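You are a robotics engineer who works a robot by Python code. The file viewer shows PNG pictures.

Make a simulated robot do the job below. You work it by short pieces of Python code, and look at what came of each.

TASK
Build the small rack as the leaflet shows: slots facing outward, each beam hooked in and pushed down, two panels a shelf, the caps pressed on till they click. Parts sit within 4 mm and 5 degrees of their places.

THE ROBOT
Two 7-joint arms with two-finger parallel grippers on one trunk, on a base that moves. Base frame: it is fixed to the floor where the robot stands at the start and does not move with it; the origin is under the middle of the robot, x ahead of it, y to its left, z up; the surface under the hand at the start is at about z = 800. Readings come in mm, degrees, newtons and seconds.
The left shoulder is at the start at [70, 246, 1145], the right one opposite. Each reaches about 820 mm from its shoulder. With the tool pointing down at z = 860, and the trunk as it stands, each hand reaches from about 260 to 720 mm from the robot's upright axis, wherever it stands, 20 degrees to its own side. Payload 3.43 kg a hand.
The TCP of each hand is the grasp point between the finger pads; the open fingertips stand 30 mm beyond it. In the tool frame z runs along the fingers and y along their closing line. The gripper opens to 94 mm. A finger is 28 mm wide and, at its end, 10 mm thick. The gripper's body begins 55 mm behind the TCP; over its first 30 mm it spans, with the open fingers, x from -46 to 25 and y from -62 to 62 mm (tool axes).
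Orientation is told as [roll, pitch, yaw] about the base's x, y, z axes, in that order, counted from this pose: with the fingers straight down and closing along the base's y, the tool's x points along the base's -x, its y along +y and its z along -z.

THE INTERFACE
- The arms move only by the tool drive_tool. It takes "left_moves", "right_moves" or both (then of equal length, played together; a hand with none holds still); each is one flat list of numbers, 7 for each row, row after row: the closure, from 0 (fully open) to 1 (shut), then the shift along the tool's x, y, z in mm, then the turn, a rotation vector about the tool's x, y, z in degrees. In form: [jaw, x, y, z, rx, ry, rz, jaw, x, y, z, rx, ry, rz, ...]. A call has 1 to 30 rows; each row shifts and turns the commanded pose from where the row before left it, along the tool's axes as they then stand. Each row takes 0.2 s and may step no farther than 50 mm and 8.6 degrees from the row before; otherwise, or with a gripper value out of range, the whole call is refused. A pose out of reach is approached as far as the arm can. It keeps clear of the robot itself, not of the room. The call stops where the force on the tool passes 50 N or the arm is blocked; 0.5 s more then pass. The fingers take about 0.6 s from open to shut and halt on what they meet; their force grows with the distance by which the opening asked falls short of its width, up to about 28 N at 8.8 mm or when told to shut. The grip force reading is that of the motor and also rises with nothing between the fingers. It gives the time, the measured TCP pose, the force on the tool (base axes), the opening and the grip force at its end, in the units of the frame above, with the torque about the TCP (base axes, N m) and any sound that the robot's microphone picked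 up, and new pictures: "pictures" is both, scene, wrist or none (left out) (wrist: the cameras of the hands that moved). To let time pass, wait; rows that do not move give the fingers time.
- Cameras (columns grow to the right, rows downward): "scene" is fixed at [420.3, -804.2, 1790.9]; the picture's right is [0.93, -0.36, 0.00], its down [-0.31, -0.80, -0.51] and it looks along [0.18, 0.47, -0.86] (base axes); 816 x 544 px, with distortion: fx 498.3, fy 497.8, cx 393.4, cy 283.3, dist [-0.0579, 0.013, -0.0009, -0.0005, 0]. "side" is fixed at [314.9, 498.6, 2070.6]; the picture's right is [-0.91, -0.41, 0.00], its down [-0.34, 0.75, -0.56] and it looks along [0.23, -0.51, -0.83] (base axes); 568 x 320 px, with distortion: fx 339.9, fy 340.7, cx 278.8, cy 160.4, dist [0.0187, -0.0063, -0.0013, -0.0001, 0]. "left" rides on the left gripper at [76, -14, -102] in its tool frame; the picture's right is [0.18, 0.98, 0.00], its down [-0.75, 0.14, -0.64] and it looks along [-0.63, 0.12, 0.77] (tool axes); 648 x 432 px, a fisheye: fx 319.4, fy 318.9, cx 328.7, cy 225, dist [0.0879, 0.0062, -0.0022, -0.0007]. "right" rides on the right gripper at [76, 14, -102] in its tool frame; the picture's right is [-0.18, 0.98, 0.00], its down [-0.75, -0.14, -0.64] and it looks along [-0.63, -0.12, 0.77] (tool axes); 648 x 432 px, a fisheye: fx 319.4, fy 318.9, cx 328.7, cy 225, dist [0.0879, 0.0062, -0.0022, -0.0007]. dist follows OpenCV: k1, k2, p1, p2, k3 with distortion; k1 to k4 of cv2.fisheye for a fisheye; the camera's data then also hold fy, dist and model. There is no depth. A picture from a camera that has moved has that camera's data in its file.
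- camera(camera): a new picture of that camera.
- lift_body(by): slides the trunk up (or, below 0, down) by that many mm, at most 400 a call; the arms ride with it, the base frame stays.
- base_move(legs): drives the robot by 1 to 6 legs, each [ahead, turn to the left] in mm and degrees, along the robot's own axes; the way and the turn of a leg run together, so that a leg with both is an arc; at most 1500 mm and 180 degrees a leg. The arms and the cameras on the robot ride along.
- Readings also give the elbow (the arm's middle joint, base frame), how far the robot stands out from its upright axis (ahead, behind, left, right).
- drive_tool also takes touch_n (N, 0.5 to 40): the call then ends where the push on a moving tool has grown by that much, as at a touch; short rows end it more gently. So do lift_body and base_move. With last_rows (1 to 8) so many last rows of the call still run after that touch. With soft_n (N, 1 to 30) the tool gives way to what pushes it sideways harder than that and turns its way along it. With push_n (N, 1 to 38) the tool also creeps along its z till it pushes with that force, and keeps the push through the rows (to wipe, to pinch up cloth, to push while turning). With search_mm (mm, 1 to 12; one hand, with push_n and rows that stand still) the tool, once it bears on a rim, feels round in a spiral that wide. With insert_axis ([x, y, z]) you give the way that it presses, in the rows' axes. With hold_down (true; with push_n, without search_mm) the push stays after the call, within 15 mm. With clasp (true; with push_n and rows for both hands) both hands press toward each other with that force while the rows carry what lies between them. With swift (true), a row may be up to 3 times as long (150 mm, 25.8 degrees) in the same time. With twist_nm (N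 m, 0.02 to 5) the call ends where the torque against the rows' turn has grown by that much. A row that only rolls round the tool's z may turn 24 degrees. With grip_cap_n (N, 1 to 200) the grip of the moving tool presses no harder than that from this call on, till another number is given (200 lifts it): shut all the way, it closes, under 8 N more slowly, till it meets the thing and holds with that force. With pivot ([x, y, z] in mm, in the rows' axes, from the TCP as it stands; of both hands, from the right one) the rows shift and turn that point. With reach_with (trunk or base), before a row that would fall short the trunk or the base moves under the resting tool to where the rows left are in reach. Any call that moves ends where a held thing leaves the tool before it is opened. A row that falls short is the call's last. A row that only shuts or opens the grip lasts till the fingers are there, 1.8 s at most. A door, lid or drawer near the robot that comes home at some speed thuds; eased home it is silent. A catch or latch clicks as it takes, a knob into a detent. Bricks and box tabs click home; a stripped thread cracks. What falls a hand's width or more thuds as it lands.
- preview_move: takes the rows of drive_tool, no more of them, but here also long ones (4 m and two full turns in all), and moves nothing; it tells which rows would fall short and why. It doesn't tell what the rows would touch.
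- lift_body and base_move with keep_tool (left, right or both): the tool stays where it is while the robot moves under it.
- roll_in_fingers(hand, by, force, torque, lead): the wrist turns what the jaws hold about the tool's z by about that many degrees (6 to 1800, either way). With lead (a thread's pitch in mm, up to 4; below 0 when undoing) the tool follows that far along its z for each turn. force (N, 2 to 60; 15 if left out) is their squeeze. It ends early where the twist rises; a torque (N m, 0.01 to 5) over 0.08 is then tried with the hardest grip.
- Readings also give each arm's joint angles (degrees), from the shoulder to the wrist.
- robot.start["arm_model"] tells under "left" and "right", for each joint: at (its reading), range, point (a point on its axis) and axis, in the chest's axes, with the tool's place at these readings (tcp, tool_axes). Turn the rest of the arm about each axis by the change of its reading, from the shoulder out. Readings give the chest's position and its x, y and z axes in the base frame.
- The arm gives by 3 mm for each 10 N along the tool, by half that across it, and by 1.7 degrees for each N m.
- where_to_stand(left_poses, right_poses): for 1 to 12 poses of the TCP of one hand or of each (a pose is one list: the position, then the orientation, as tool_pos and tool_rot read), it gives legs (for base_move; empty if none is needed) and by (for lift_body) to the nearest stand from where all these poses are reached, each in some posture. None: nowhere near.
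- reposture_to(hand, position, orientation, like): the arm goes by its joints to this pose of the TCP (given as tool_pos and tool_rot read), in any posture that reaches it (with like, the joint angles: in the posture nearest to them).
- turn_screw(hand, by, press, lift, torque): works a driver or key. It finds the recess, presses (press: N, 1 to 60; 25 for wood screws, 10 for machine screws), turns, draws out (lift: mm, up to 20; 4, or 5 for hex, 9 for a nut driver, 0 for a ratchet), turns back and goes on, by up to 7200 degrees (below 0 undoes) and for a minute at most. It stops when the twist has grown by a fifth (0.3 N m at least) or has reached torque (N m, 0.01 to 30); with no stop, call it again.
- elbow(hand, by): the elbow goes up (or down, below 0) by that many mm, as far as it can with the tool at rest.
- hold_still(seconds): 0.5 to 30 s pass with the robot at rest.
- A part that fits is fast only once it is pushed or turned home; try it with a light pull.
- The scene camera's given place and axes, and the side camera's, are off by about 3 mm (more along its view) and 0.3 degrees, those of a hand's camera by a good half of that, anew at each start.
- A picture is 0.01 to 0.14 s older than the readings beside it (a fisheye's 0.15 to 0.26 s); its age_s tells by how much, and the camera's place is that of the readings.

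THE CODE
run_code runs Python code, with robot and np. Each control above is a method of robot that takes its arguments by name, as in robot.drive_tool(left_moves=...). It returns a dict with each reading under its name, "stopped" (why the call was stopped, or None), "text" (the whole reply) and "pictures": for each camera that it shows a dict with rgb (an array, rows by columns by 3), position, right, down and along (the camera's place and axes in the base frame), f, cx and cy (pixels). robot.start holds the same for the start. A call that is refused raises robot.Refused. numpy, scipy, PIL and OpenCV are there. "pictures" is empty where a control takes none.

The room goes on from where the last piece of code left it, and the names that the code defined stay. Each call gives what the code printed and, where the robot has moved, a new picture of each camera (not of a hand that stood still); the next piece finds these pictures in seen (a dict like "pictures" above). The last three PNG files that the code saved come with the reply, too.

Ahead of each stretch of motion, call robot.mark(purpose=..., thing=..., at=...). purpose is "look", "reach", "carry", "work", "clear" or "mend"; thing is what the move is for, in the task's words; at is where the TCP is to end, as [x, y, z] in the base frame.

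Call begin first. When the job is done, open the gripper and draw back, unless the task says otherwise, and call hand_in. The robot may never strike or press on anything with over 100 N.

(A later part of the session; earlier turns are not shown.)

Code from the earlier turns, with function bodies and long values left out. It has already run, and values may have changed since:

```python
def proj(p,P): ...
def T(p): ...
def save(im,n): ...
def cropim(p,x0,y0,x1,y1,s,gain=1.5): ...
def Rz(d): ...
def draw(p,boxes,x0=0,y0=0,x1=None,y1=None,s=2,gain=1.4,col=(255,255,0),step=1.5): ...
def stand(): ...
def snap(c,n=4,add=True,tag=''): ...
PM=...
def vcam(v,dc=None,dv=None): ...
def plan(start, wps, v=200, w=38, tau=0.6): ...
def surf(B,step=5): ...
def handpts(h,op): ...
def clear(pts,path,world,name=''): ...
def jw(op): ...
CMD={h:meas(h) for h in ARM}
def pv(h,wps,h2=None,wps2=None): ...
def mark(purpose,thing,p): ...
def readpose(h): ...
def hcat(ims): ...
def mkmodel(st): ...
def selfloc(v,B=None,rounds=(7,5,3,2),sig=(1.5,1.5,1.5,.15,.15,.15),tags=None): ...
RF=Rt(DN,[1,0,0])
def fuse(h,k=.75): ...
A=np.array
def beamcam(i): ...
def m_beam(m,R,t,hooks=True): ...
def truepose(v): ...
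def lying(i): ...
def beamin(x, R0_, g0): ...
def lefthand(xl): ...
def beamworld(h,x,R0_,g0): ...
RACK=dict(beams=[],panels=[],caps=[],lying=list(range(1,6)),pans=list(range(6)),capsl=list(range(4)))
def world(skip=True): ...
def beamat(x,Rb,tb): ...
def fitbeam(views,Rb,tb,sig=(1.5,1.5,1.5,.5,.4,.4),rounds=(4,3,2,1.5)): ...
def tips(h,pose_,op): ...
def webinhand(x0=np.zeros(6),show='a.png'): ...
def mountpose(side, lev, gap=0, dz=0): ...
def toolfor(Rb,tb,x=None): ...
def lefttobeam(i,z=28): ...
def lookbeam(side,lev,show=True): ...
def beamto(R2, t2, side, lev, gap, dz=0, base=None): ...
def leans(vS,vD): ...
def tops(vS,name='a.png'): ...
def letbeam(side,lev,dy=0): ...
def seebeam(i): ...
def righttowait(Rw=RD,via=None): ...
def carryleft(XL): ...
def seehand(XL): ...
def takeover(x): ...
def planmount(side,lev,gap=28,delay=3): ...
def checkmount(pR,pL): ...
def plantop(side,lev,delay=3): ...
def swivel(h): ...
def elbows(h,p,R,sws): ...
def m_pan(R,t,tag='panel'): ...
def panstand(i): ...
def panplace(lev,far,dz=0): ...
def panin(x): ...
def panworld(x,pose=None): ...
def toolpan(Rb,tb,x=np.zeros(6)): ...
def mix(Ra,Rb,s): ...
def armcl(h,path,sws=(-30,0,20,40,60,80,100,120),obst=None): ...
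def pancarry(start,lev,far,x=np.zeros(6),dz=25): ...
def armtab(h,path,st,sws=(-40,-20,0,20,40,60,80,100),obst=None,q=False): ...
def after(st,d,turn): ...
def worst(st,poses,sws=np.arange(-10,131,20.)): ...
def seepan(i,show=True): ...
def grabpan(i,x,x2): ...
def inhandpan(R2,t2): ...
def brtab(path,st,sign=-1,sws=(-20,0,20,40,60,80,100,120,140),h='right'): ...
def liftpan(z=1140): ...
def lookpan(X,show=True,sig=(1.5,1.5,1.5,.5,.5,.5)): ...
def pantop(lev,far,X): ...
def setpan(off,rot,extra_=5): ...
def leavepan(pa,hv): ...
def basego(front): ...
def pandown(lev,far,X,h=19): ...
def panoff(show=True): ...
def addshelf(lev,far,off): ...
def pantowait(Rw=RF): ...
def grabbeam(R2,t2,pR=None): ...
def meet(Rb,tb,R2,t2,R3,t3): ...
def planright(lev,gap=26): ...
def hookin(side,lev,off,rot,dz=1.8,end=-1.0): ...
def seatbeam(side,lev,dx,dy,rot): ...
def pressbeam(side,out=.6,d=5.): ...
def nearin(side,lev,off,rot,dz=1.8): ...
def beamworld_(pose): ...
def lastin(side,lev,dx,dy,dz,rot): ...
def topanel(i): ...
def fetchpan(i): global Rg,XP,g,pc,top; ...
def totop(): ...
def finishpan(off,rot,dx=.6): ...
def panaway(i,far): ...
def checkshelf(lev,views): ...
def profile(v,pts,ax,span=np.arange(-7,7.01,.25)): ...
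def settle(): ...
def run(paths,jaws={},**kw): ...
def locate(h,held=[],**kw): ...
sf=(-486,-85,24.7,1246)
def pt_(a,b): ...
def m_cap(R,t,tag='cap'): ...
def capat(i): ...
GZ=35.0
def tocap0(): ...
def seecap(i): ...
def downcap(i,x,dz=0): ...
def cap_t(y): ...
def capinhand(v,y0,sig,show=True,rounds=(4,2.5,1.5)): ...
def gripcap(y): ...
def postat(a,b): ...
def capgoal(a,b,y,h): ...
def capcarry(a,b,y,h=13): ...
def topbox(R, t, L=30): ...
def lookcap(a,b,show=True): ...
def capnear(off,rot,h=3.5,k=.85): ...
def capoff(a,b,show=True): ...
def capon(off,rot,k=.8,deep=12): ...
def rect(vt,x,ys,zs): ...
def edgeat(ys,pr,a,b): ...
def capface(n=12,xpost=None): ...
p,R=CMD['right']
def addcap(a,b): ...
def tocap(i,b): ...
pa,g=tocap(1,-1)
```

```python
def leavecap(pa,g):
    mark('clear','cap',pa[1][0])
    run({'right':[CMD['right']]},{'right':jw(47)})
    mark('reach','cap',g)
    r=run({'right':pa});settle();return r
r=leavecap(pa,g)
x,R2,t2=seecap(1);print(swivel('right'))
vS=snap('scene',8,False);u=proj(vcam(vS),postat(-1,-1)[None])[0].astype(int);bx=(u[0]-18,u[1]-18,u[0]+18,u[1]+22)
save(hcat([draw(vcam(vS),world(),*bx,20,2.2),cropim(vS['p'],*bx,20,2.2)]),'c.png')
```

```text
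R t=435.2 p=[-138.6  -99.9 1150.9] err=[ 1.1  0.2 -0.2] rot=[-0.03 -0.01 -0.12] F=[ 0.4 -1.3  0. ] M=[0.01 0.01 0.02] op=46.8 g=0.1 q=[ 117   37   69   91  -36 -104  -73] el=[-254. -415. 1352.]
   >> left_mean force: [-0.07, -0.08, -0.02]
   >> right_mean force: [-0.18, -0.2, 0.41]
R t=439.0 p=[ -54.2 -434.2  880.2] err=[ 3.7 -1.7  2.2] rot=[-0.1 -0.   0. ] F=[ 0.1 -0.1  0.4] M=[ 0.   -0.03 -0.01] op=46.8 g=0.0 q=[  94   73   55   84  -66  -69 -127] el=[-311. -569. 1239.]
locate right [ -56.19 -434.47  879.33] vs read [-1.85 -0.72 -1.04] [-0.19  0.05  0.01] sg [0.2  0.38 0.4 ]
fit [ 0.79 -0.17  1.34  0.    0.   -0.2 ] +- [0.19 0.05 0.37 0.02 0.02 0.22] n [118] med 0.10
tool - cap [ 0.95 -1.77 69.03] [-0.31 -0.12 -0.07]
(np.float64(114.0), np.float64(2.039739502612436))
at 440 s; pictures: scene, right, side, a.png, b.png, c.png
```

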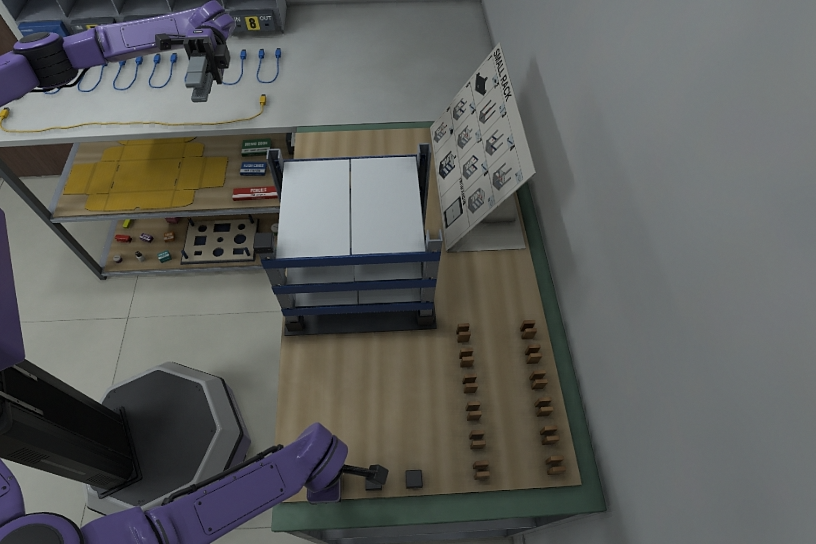

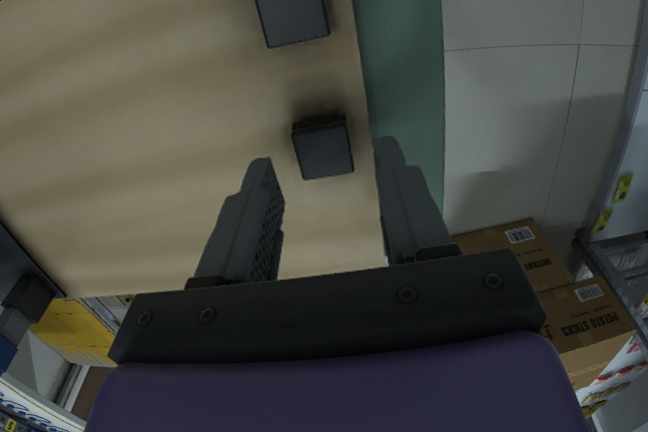

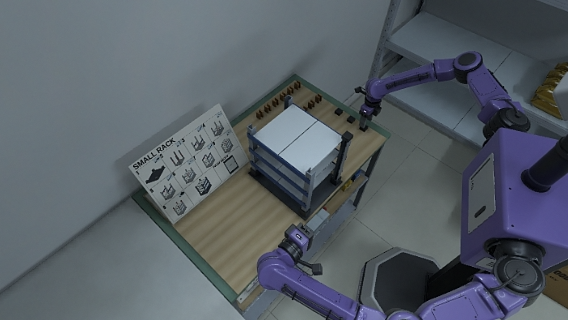

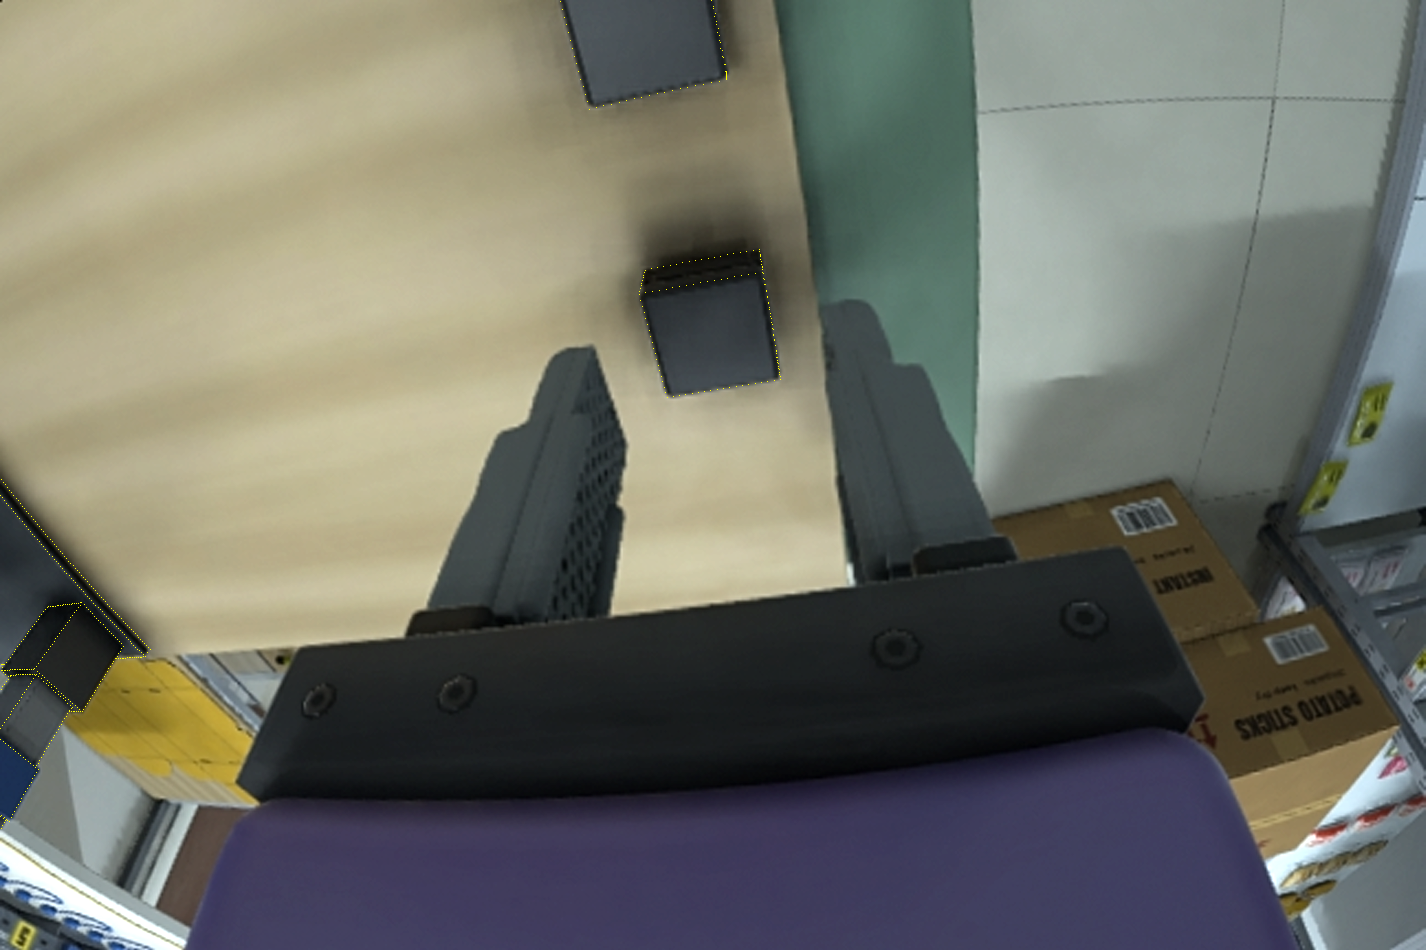

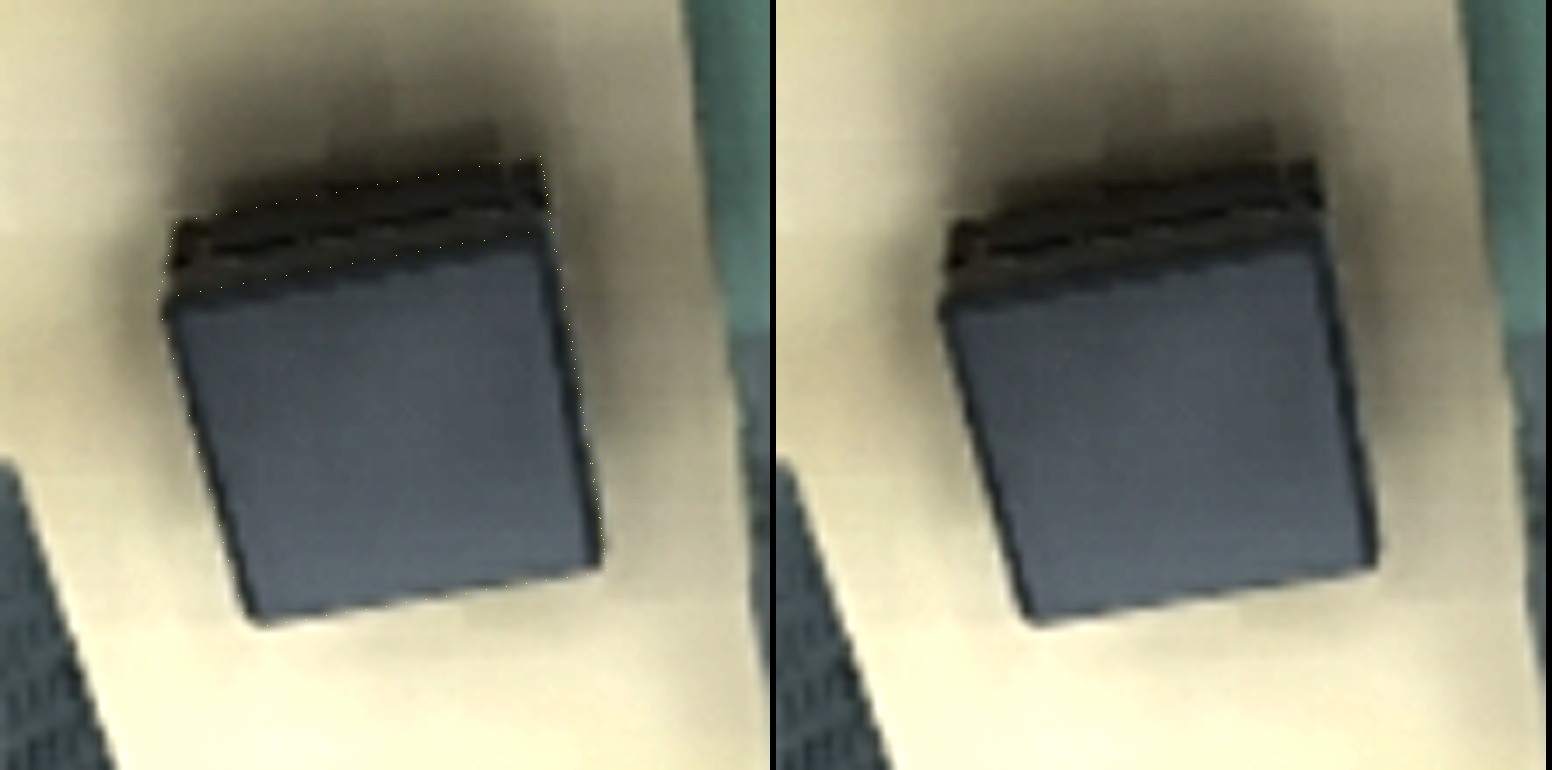

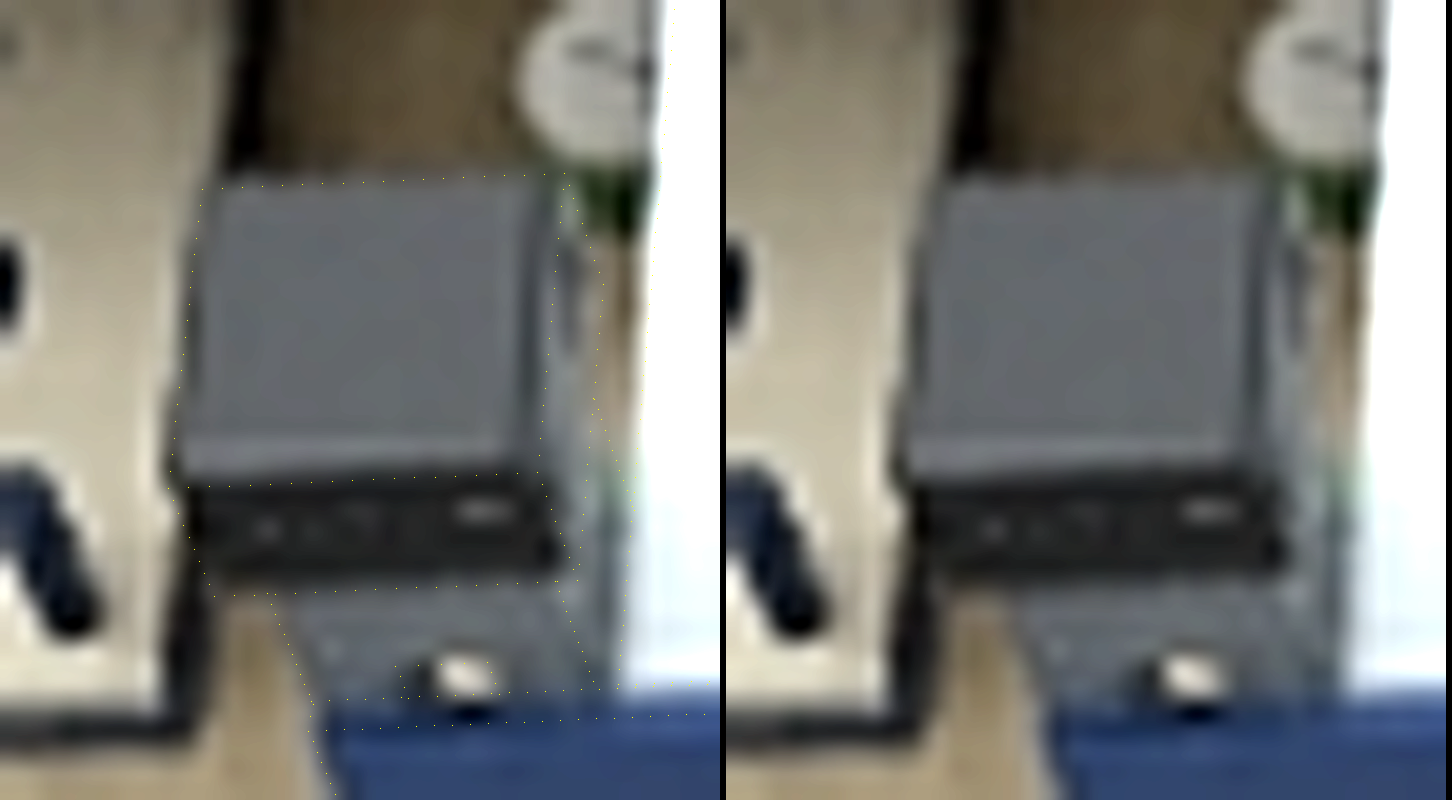

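```python
def takecap(i,x):
    t,v,y=downcap(i,x,0)
    p,R=CMD['right'];q=(p,R)
    r=run({'right':[q,q,q]},{'right':[1.]});CMD['right']=readpose('right')
    v=snap('right',6,False);y0=A(y);y0[1]=0.3;y0[5]=0
    y2=capinhand(v,y0,[1,.5,1,.3,.5,.5]);z=y[2]+1.8
    Y=A([y2[0]-.52*(z-y2[2])+.1,.1,z,0,0,0]);print('YC',Y);return Y
YC=takecap(1,x)
pc,g,Rg=capcarry(-1,1,YC,12);clear(surf(cap_t(YC)),pc,world(),'cap');clear(handpts('right',30),pc,world(),'hand');pv('right',pc[2::3]+[pc[-1],(g-[0,0,25],Rg)]);print(g)
brtab(pc[::3]+[pc[-1]],stand(),sws=(80,100,120,140))
```

```text
R t=440.9 p=[ -56.4 -432.5  844. ] err=[1.3 0.2 0. ] rot=[ 0.3  -0.1   0.14] F=[-0.3 -0.5 -0.3] M=[0.03 0.02 0.02] op=46.8 g=0.1 q=[  90   69   53   80  -66  -62 -130] el=[-302. -560. 1232.]
locate right [ -58.93 -432.54  845.45] vs read [-1.66 -0.05  0.29] [-0.01  0.06 -0.  ] sg [0.16 0.35 0.41]
tool - cap (located) [-1.19  0.16 36.49] read [ 0.47  0.21 36.2 ]
fit [ 1.45  0.08 36.29  0.01  0.   -0.03] +- [0.16 0.04 0.25 0.05 0.05 0.17] n [144] med 0.08
R t=441.8 p=[ -56.5 -432.5  843.8] err=[ 0.7 -0.1 -1.4] rot=[-0.01  0.02  0.07] F=[ 0.4 -0.2 -1.3] M=[ 0.01 -0.04  0.04] op=30.0 g=28.2 q=[  90   69   53   80  -66  -62 -130] el=[-302. -560. 1232.]
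   >> left_mean force: [-0.09, 0.17, -0.09]
   >> right_mean force: [-0.12, -0.03, -0.33]
fit [ 2.15  0.44 33.93  0.08 -0.21  0.25] +- [0.27 0.14 0.39 0.29 0.45 0.38] n [53] med 0.07
YC [ 0.09  0.1  38.09  0.    0.    0.  ]
clear cap 21 {'standing': (12.0, 20, [-9.0, 9.0, 38.0])}
clear hand 21 {'standing': (20.3, 20, [-3.0, 15.0, 30.0])}
preview right every row is in reach
[-139.43   99.98 1173.95]
[ -57 -432  850]   0(3)/184  44(3)/184  42(7)/184  32(7)/184  best [  53   73  103   81  -76  -77 -125]
[ -62 -407  926]   1(3)/255  52(4)/255  49(7)/255  38(7)/255  best [  77   77   85   91  -69  -85 -116]
[ -76 -336 1038]  22(3)/205  44(4)/205  30(1)/205  23(1)/205  best [ 112   72   61  100  -55  -97 -100]
[-103 -252 1137]  32(6)/201  42(4)/201  26(1)/201  17(1)/201  best [ 121   61   65  101  -40 -110  -83]
[-135 -146 1203]  22(6)/218  44(6)/224  34(1)/224  21(1)/224  best [ 117   45   78   93  -30 -119  -67]
[-139  -12 1209]  24(6)/184  42(6)/210  39(2)/228  32(2)/236  best [ 110   19   85   69  -31 -122  -63]
[-139   92 1187]  14(2)/170  14(2)/185  13(2)/199  10(2)/206  best [ 105   -8   86   32  -35 -123  -72]
[-139  100 1174]  12(2)/168  12(2)/179  11(2)/190   8(2)/193  best [ 103  -11   86   28  -36 -122  -74]
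at 442 s; pictures: scene, right, side, b.png
```

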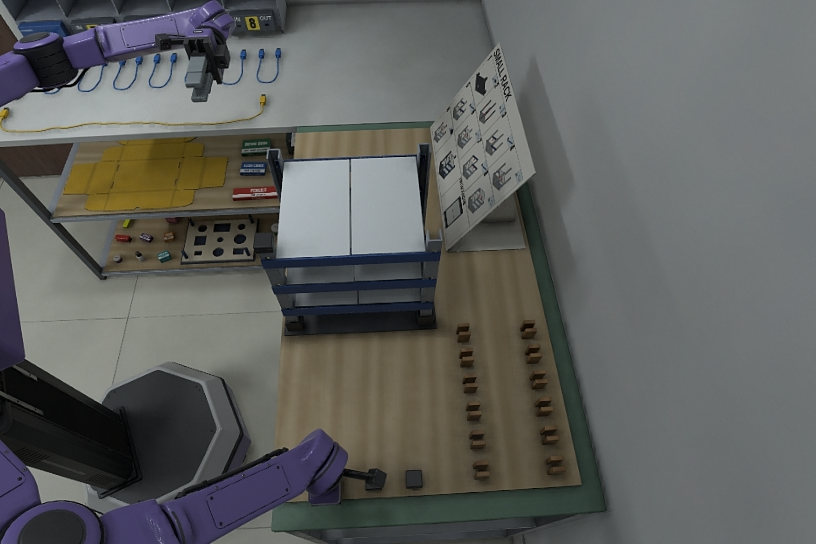

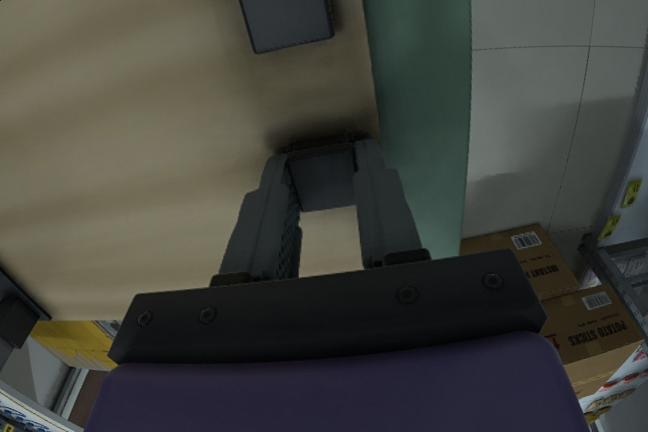

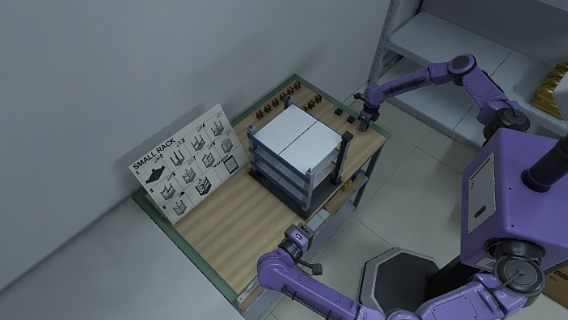

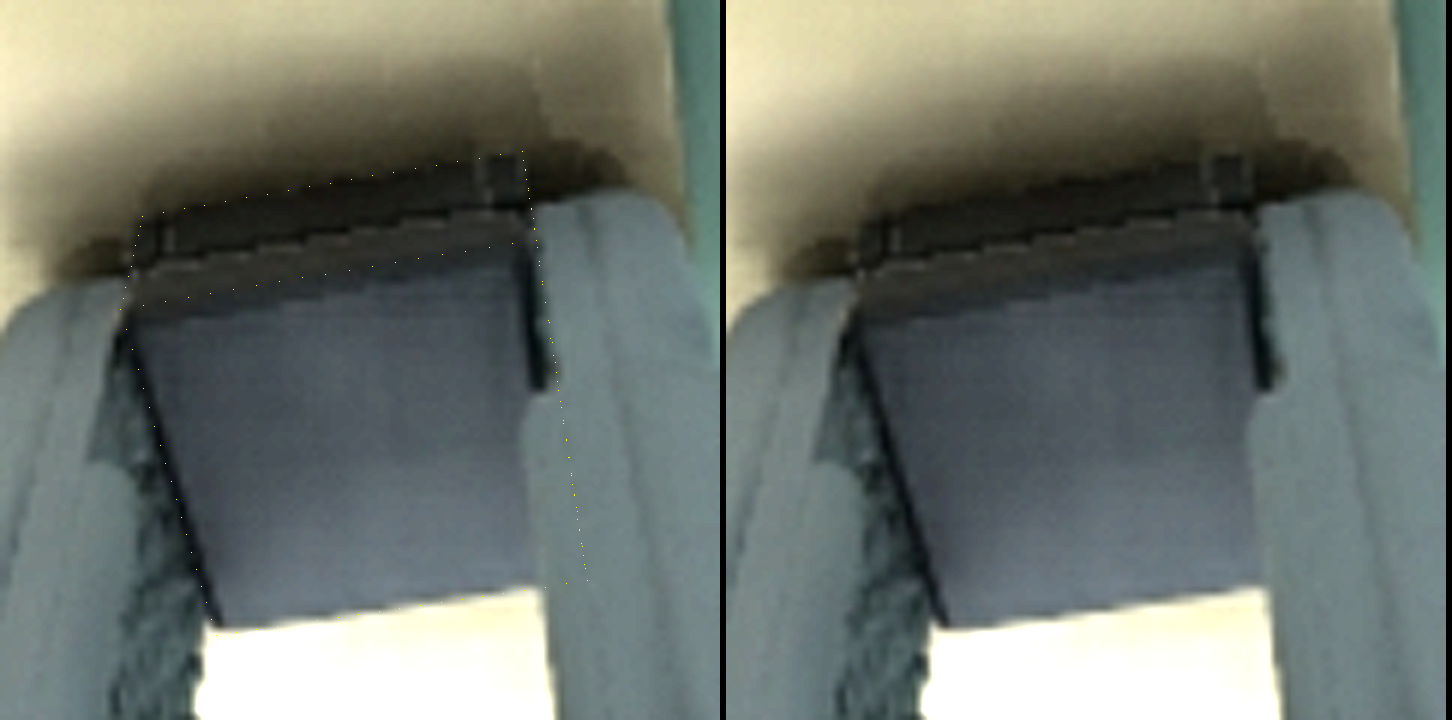

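```python
YC=A([.29,.1,37.7,0,0,0])
pc,g,Rg=capcarry(-1,1,YC,13);mark('carry','cap',g-[0,0,22])
r=run({'right':pc});settle()
off,rot,xp=lookcap(-1,1);_=capface(xpost=YC[0]+12-off[0])
```

```text
R t=446.5 p=[-140.4  100.9 1172.8] err=[-0.7  0.9 -1.8] rot=[-0.1   0.1  -0.01] F=[ 0.2 -0.   0. ] M=[ 0.02 -0.    0.03] op=30.0 g=27.9 q=[ 108  -11   70   29  -22 -116  -79] el=[-315. -182. 1326.]
locate right [-141.84  100.68 1171.3 ] vs read [-1.54  0.21 -2.48] [0.19 0.03 0.08] sg [0.3  0.28 0.28]
fit [-0.41  0.46  0.01  0.04] +- [0.19 0.14 0.4  0.42] n [28] med 0.08
cap rim - upright top [-1.87  0.34  9.73] rot [0.15 0.09 0.07]
seams -12.7 12.2 mid -0.25 outer left (-16.0, 129.7)
upright edges (-11.15, 71.6) (13.1, 35.5)
at 447 s; pictures: scene, right, side, b.png, a.png
```

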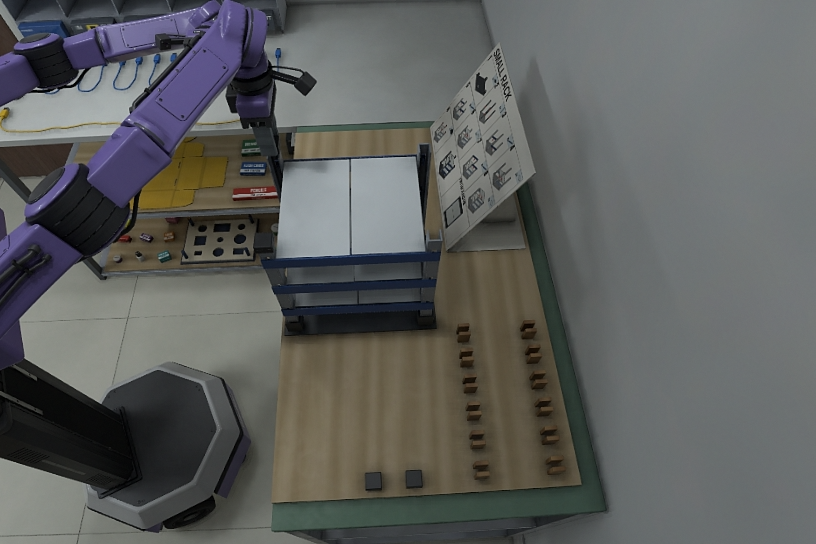

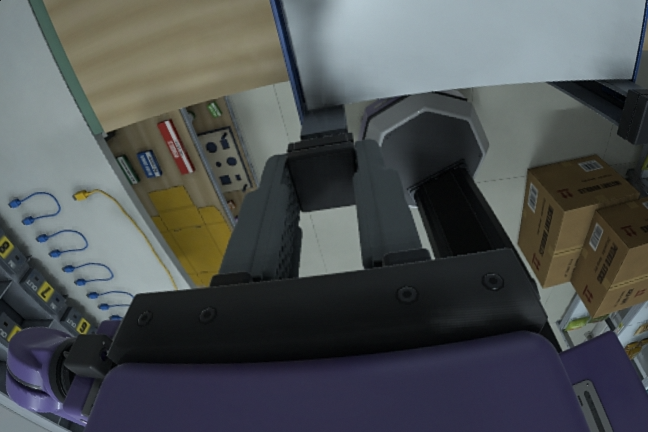

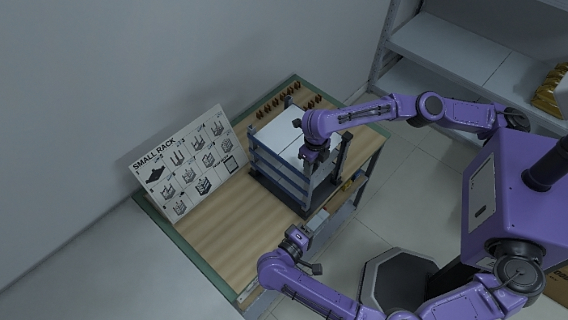

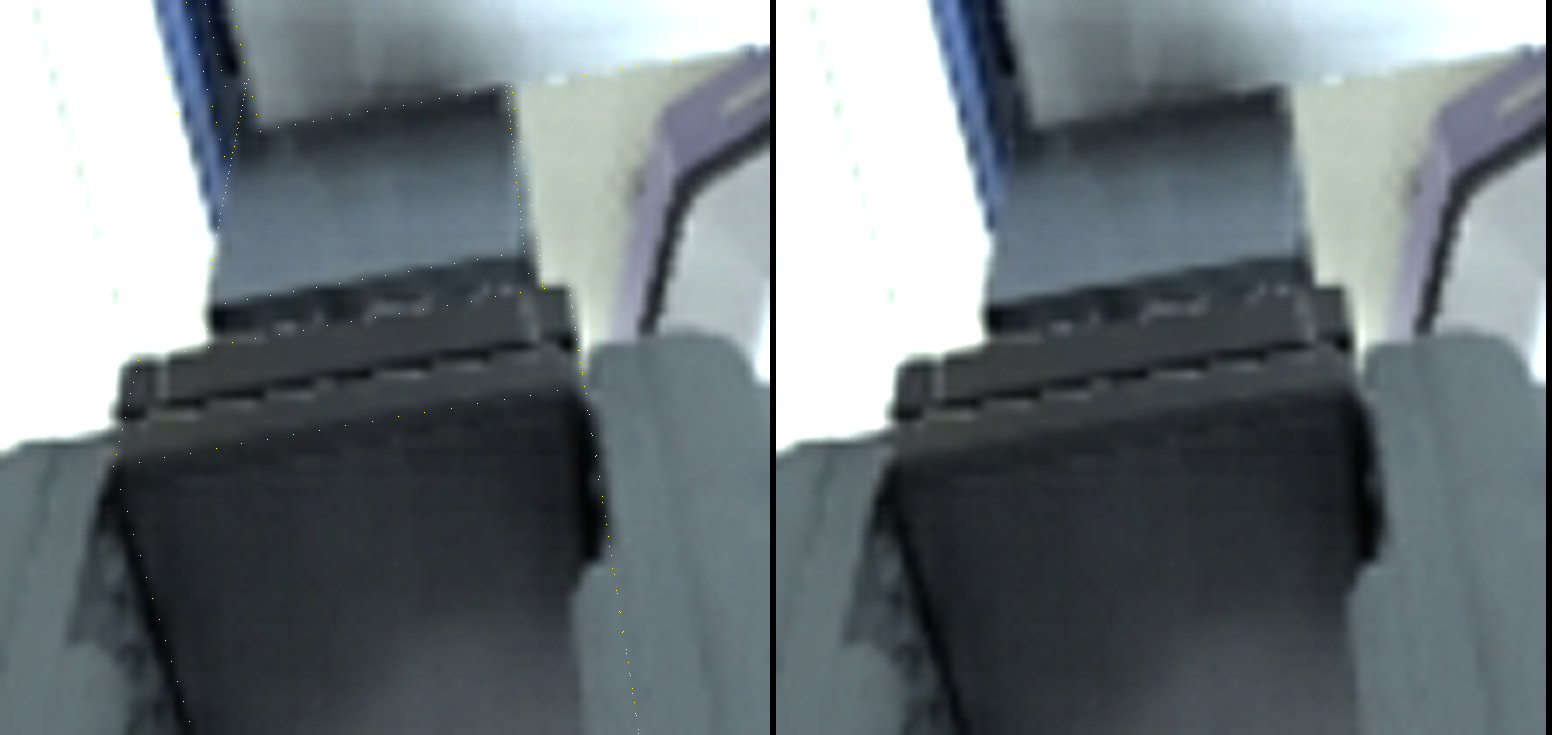

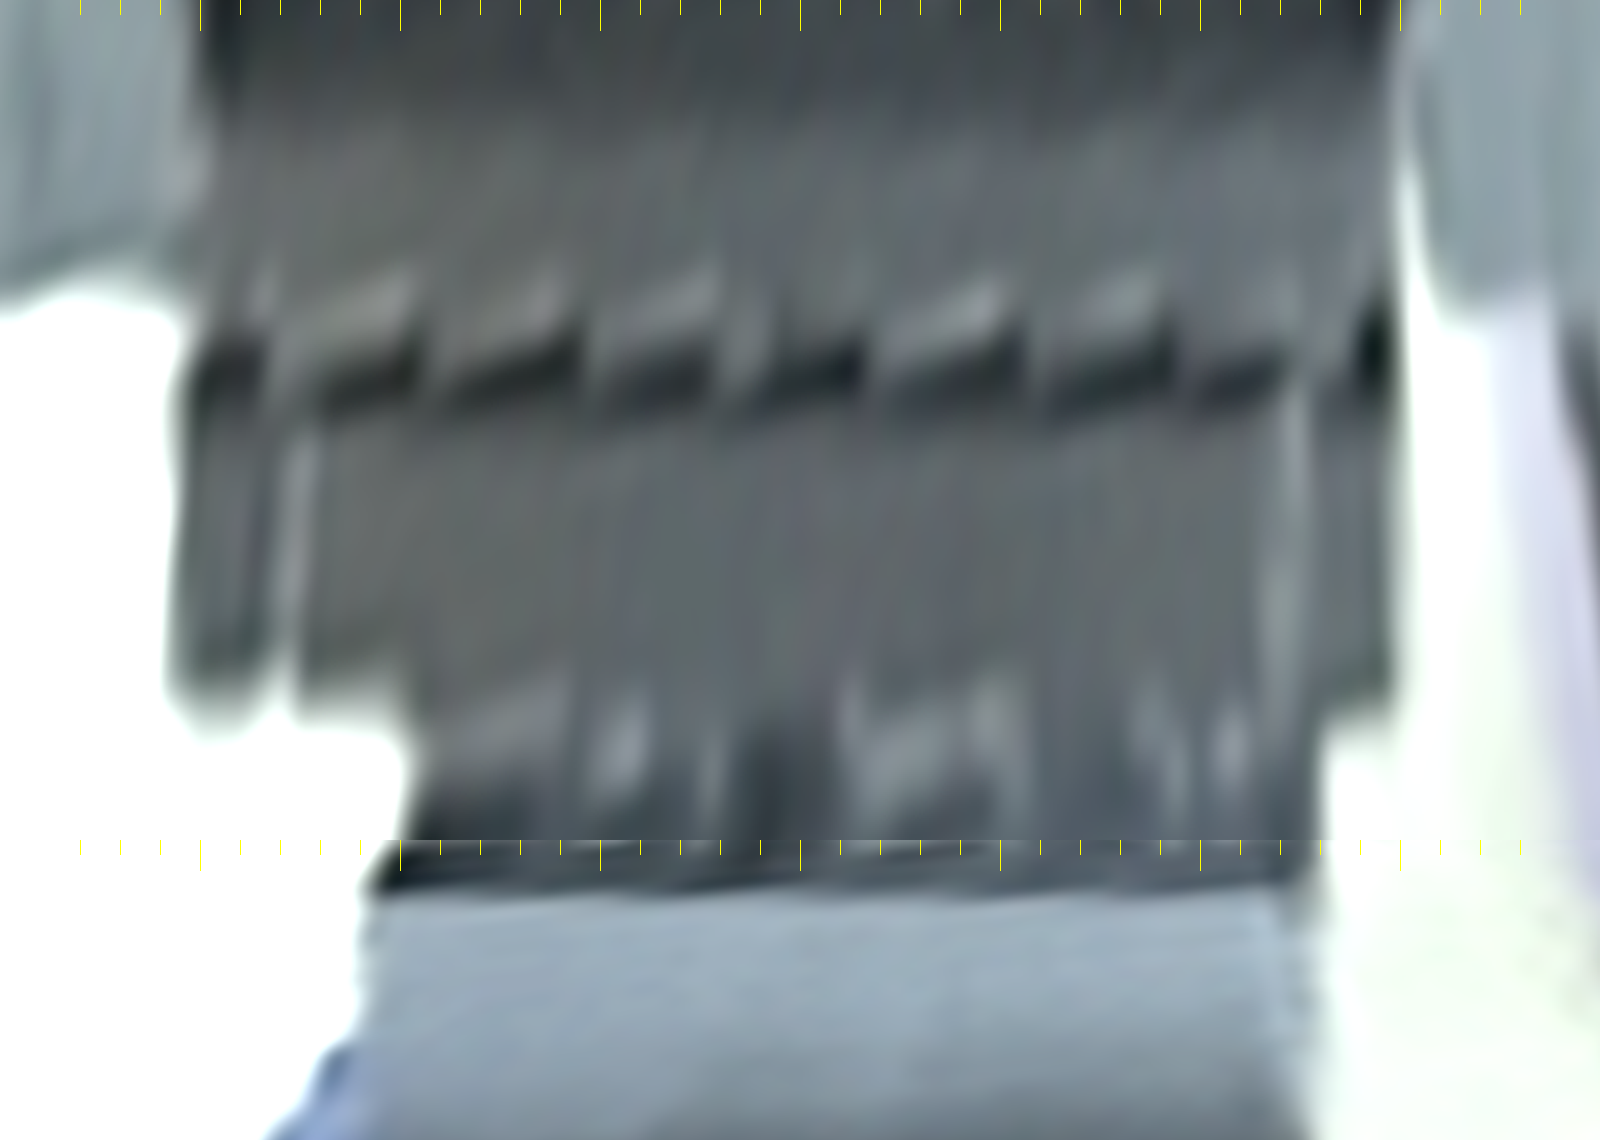

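```python
YC=A([1.07,-.35,37.,0,0,0]);XPOST=A([xp[0],xp[1],0,0])
off,rot=capoff(-1,1,False)
r=capnear(off+[.3,0,0],rot,h=2.2,k=1)
off,rot=capoff(-1,1);_=capface(xpost=YC[0]+12-off[0])
```

```text
locate right [-141.85  100.68 1171.28] vs read [-1.54  0.2  -2.5 ] [0.19 0.04 0.08] sg [0.3  0.28 0.27]
cap rim - upright top [-1.1   0.78 10.42] rot [0.15 0.09 0.08] by reading [ 0.45  0.58 12.92]
R t=448.2 p=[-137.4  100.5 1165.9] err=[3.7 0.5 2.8] rot=[-0.1   0.1  -0.01] F=[-0.   0.3 -0.5] M=[-0.01 -0.01 -0.01] op=30.0 g=27.8 q=[ 107  -12   69   28  -23 -115  -80] el=[-318. -183. 1320.]
locate right [-139.45  101.43 1165.12] vs read [-2.2   0.66 -0.95] [0.16 0.1  0.02] sg [0.29 0.29 0.29]
cap rim - upright top [1.28 1.49 4.26] rot [0.08 0.14 0.03] by reading [3.48 0.83 5.21]
seams -12.45 12.15 mid -0.15 outer left (-15.65, 100.0)
upright edges (-10.95, 56.3) (13.4, 34.3)
at 448 s; pictures: scene, right, side, b.png, a.png
```

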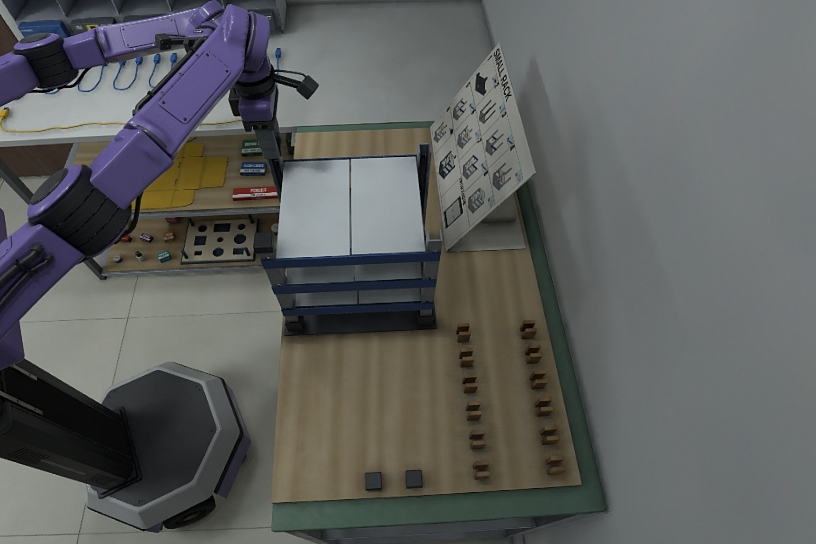

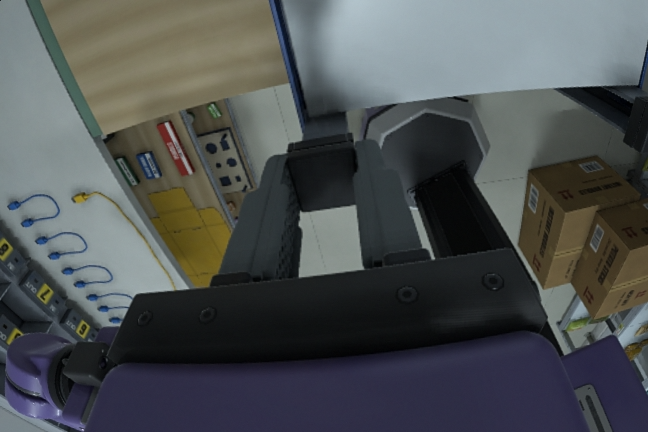

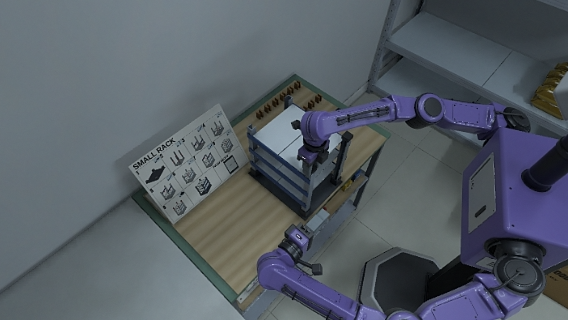

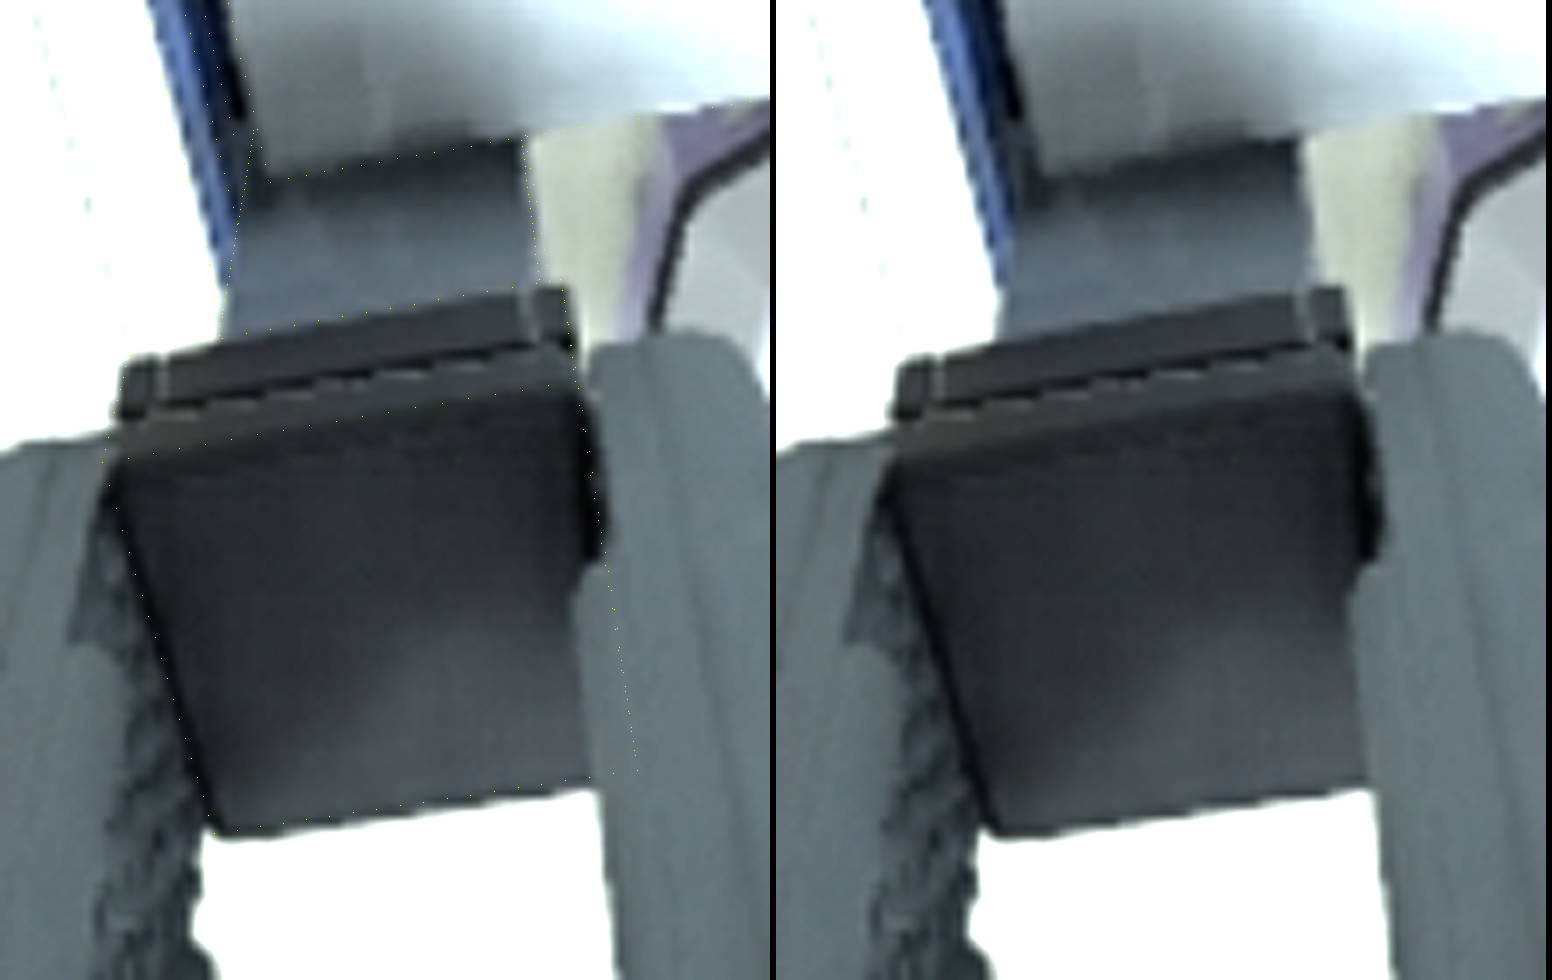

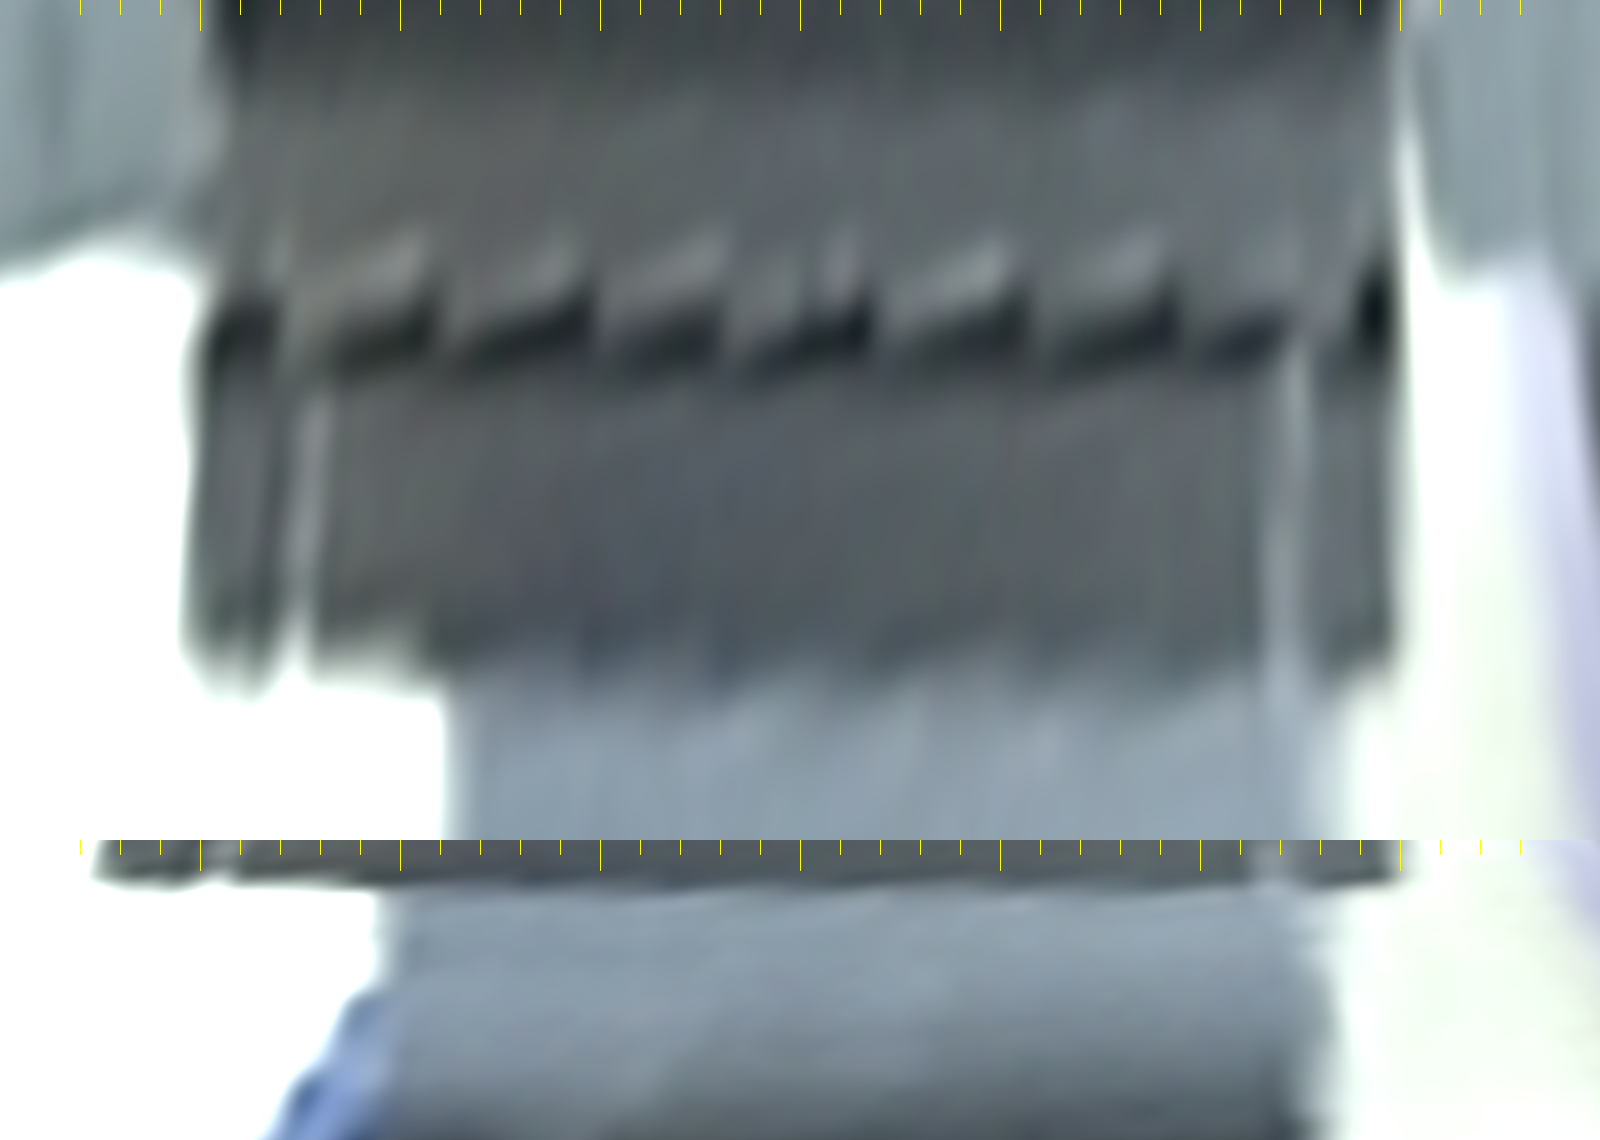

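```python
def capstep(d):
    p,R=CMD['right'];q=(p+A(d),R);return run({'right':[q,q]},touch_n=3)
r=capstep([-1.55,-1.5,-2.6])
off,rot=capoff(-1,1);_=capface(xpost=YC[0]+12-off[0])
```

```text
R t=448.9 p=[-139.6   98.9 1161.4] err=[ 1.4 -1.  -1.1] rot=[-0.07 -0.04 -0.04] F=[ 0.4 -0.3 -0.7] M=[ 0.02 -0.02  0.  ] op=30.0 g=28.2 q=[ 108  -10   69   32  -24 -113  -79] el=[-309. -189. 1325.]
locate right [-141.66   99.39 1160.66] vs read [-1.58  0.15 -2.08] [ 0.14  0.03 -0.  ] sg [0.29 0.28 0.29]
cap rim - upright top [-0.89 -0.49 -0.2 ] rot [0.18 0.08 0.01] by reading [ 0.69 -0.63  1.88]
seams -12.45 12.25 mid -0.1 outer left (-15.65, 104.8)
upright edges (-12.65, 55.7) (12.05, 67.9)
at 449 s; pictures: scene, right, side, b.png, a.png
```

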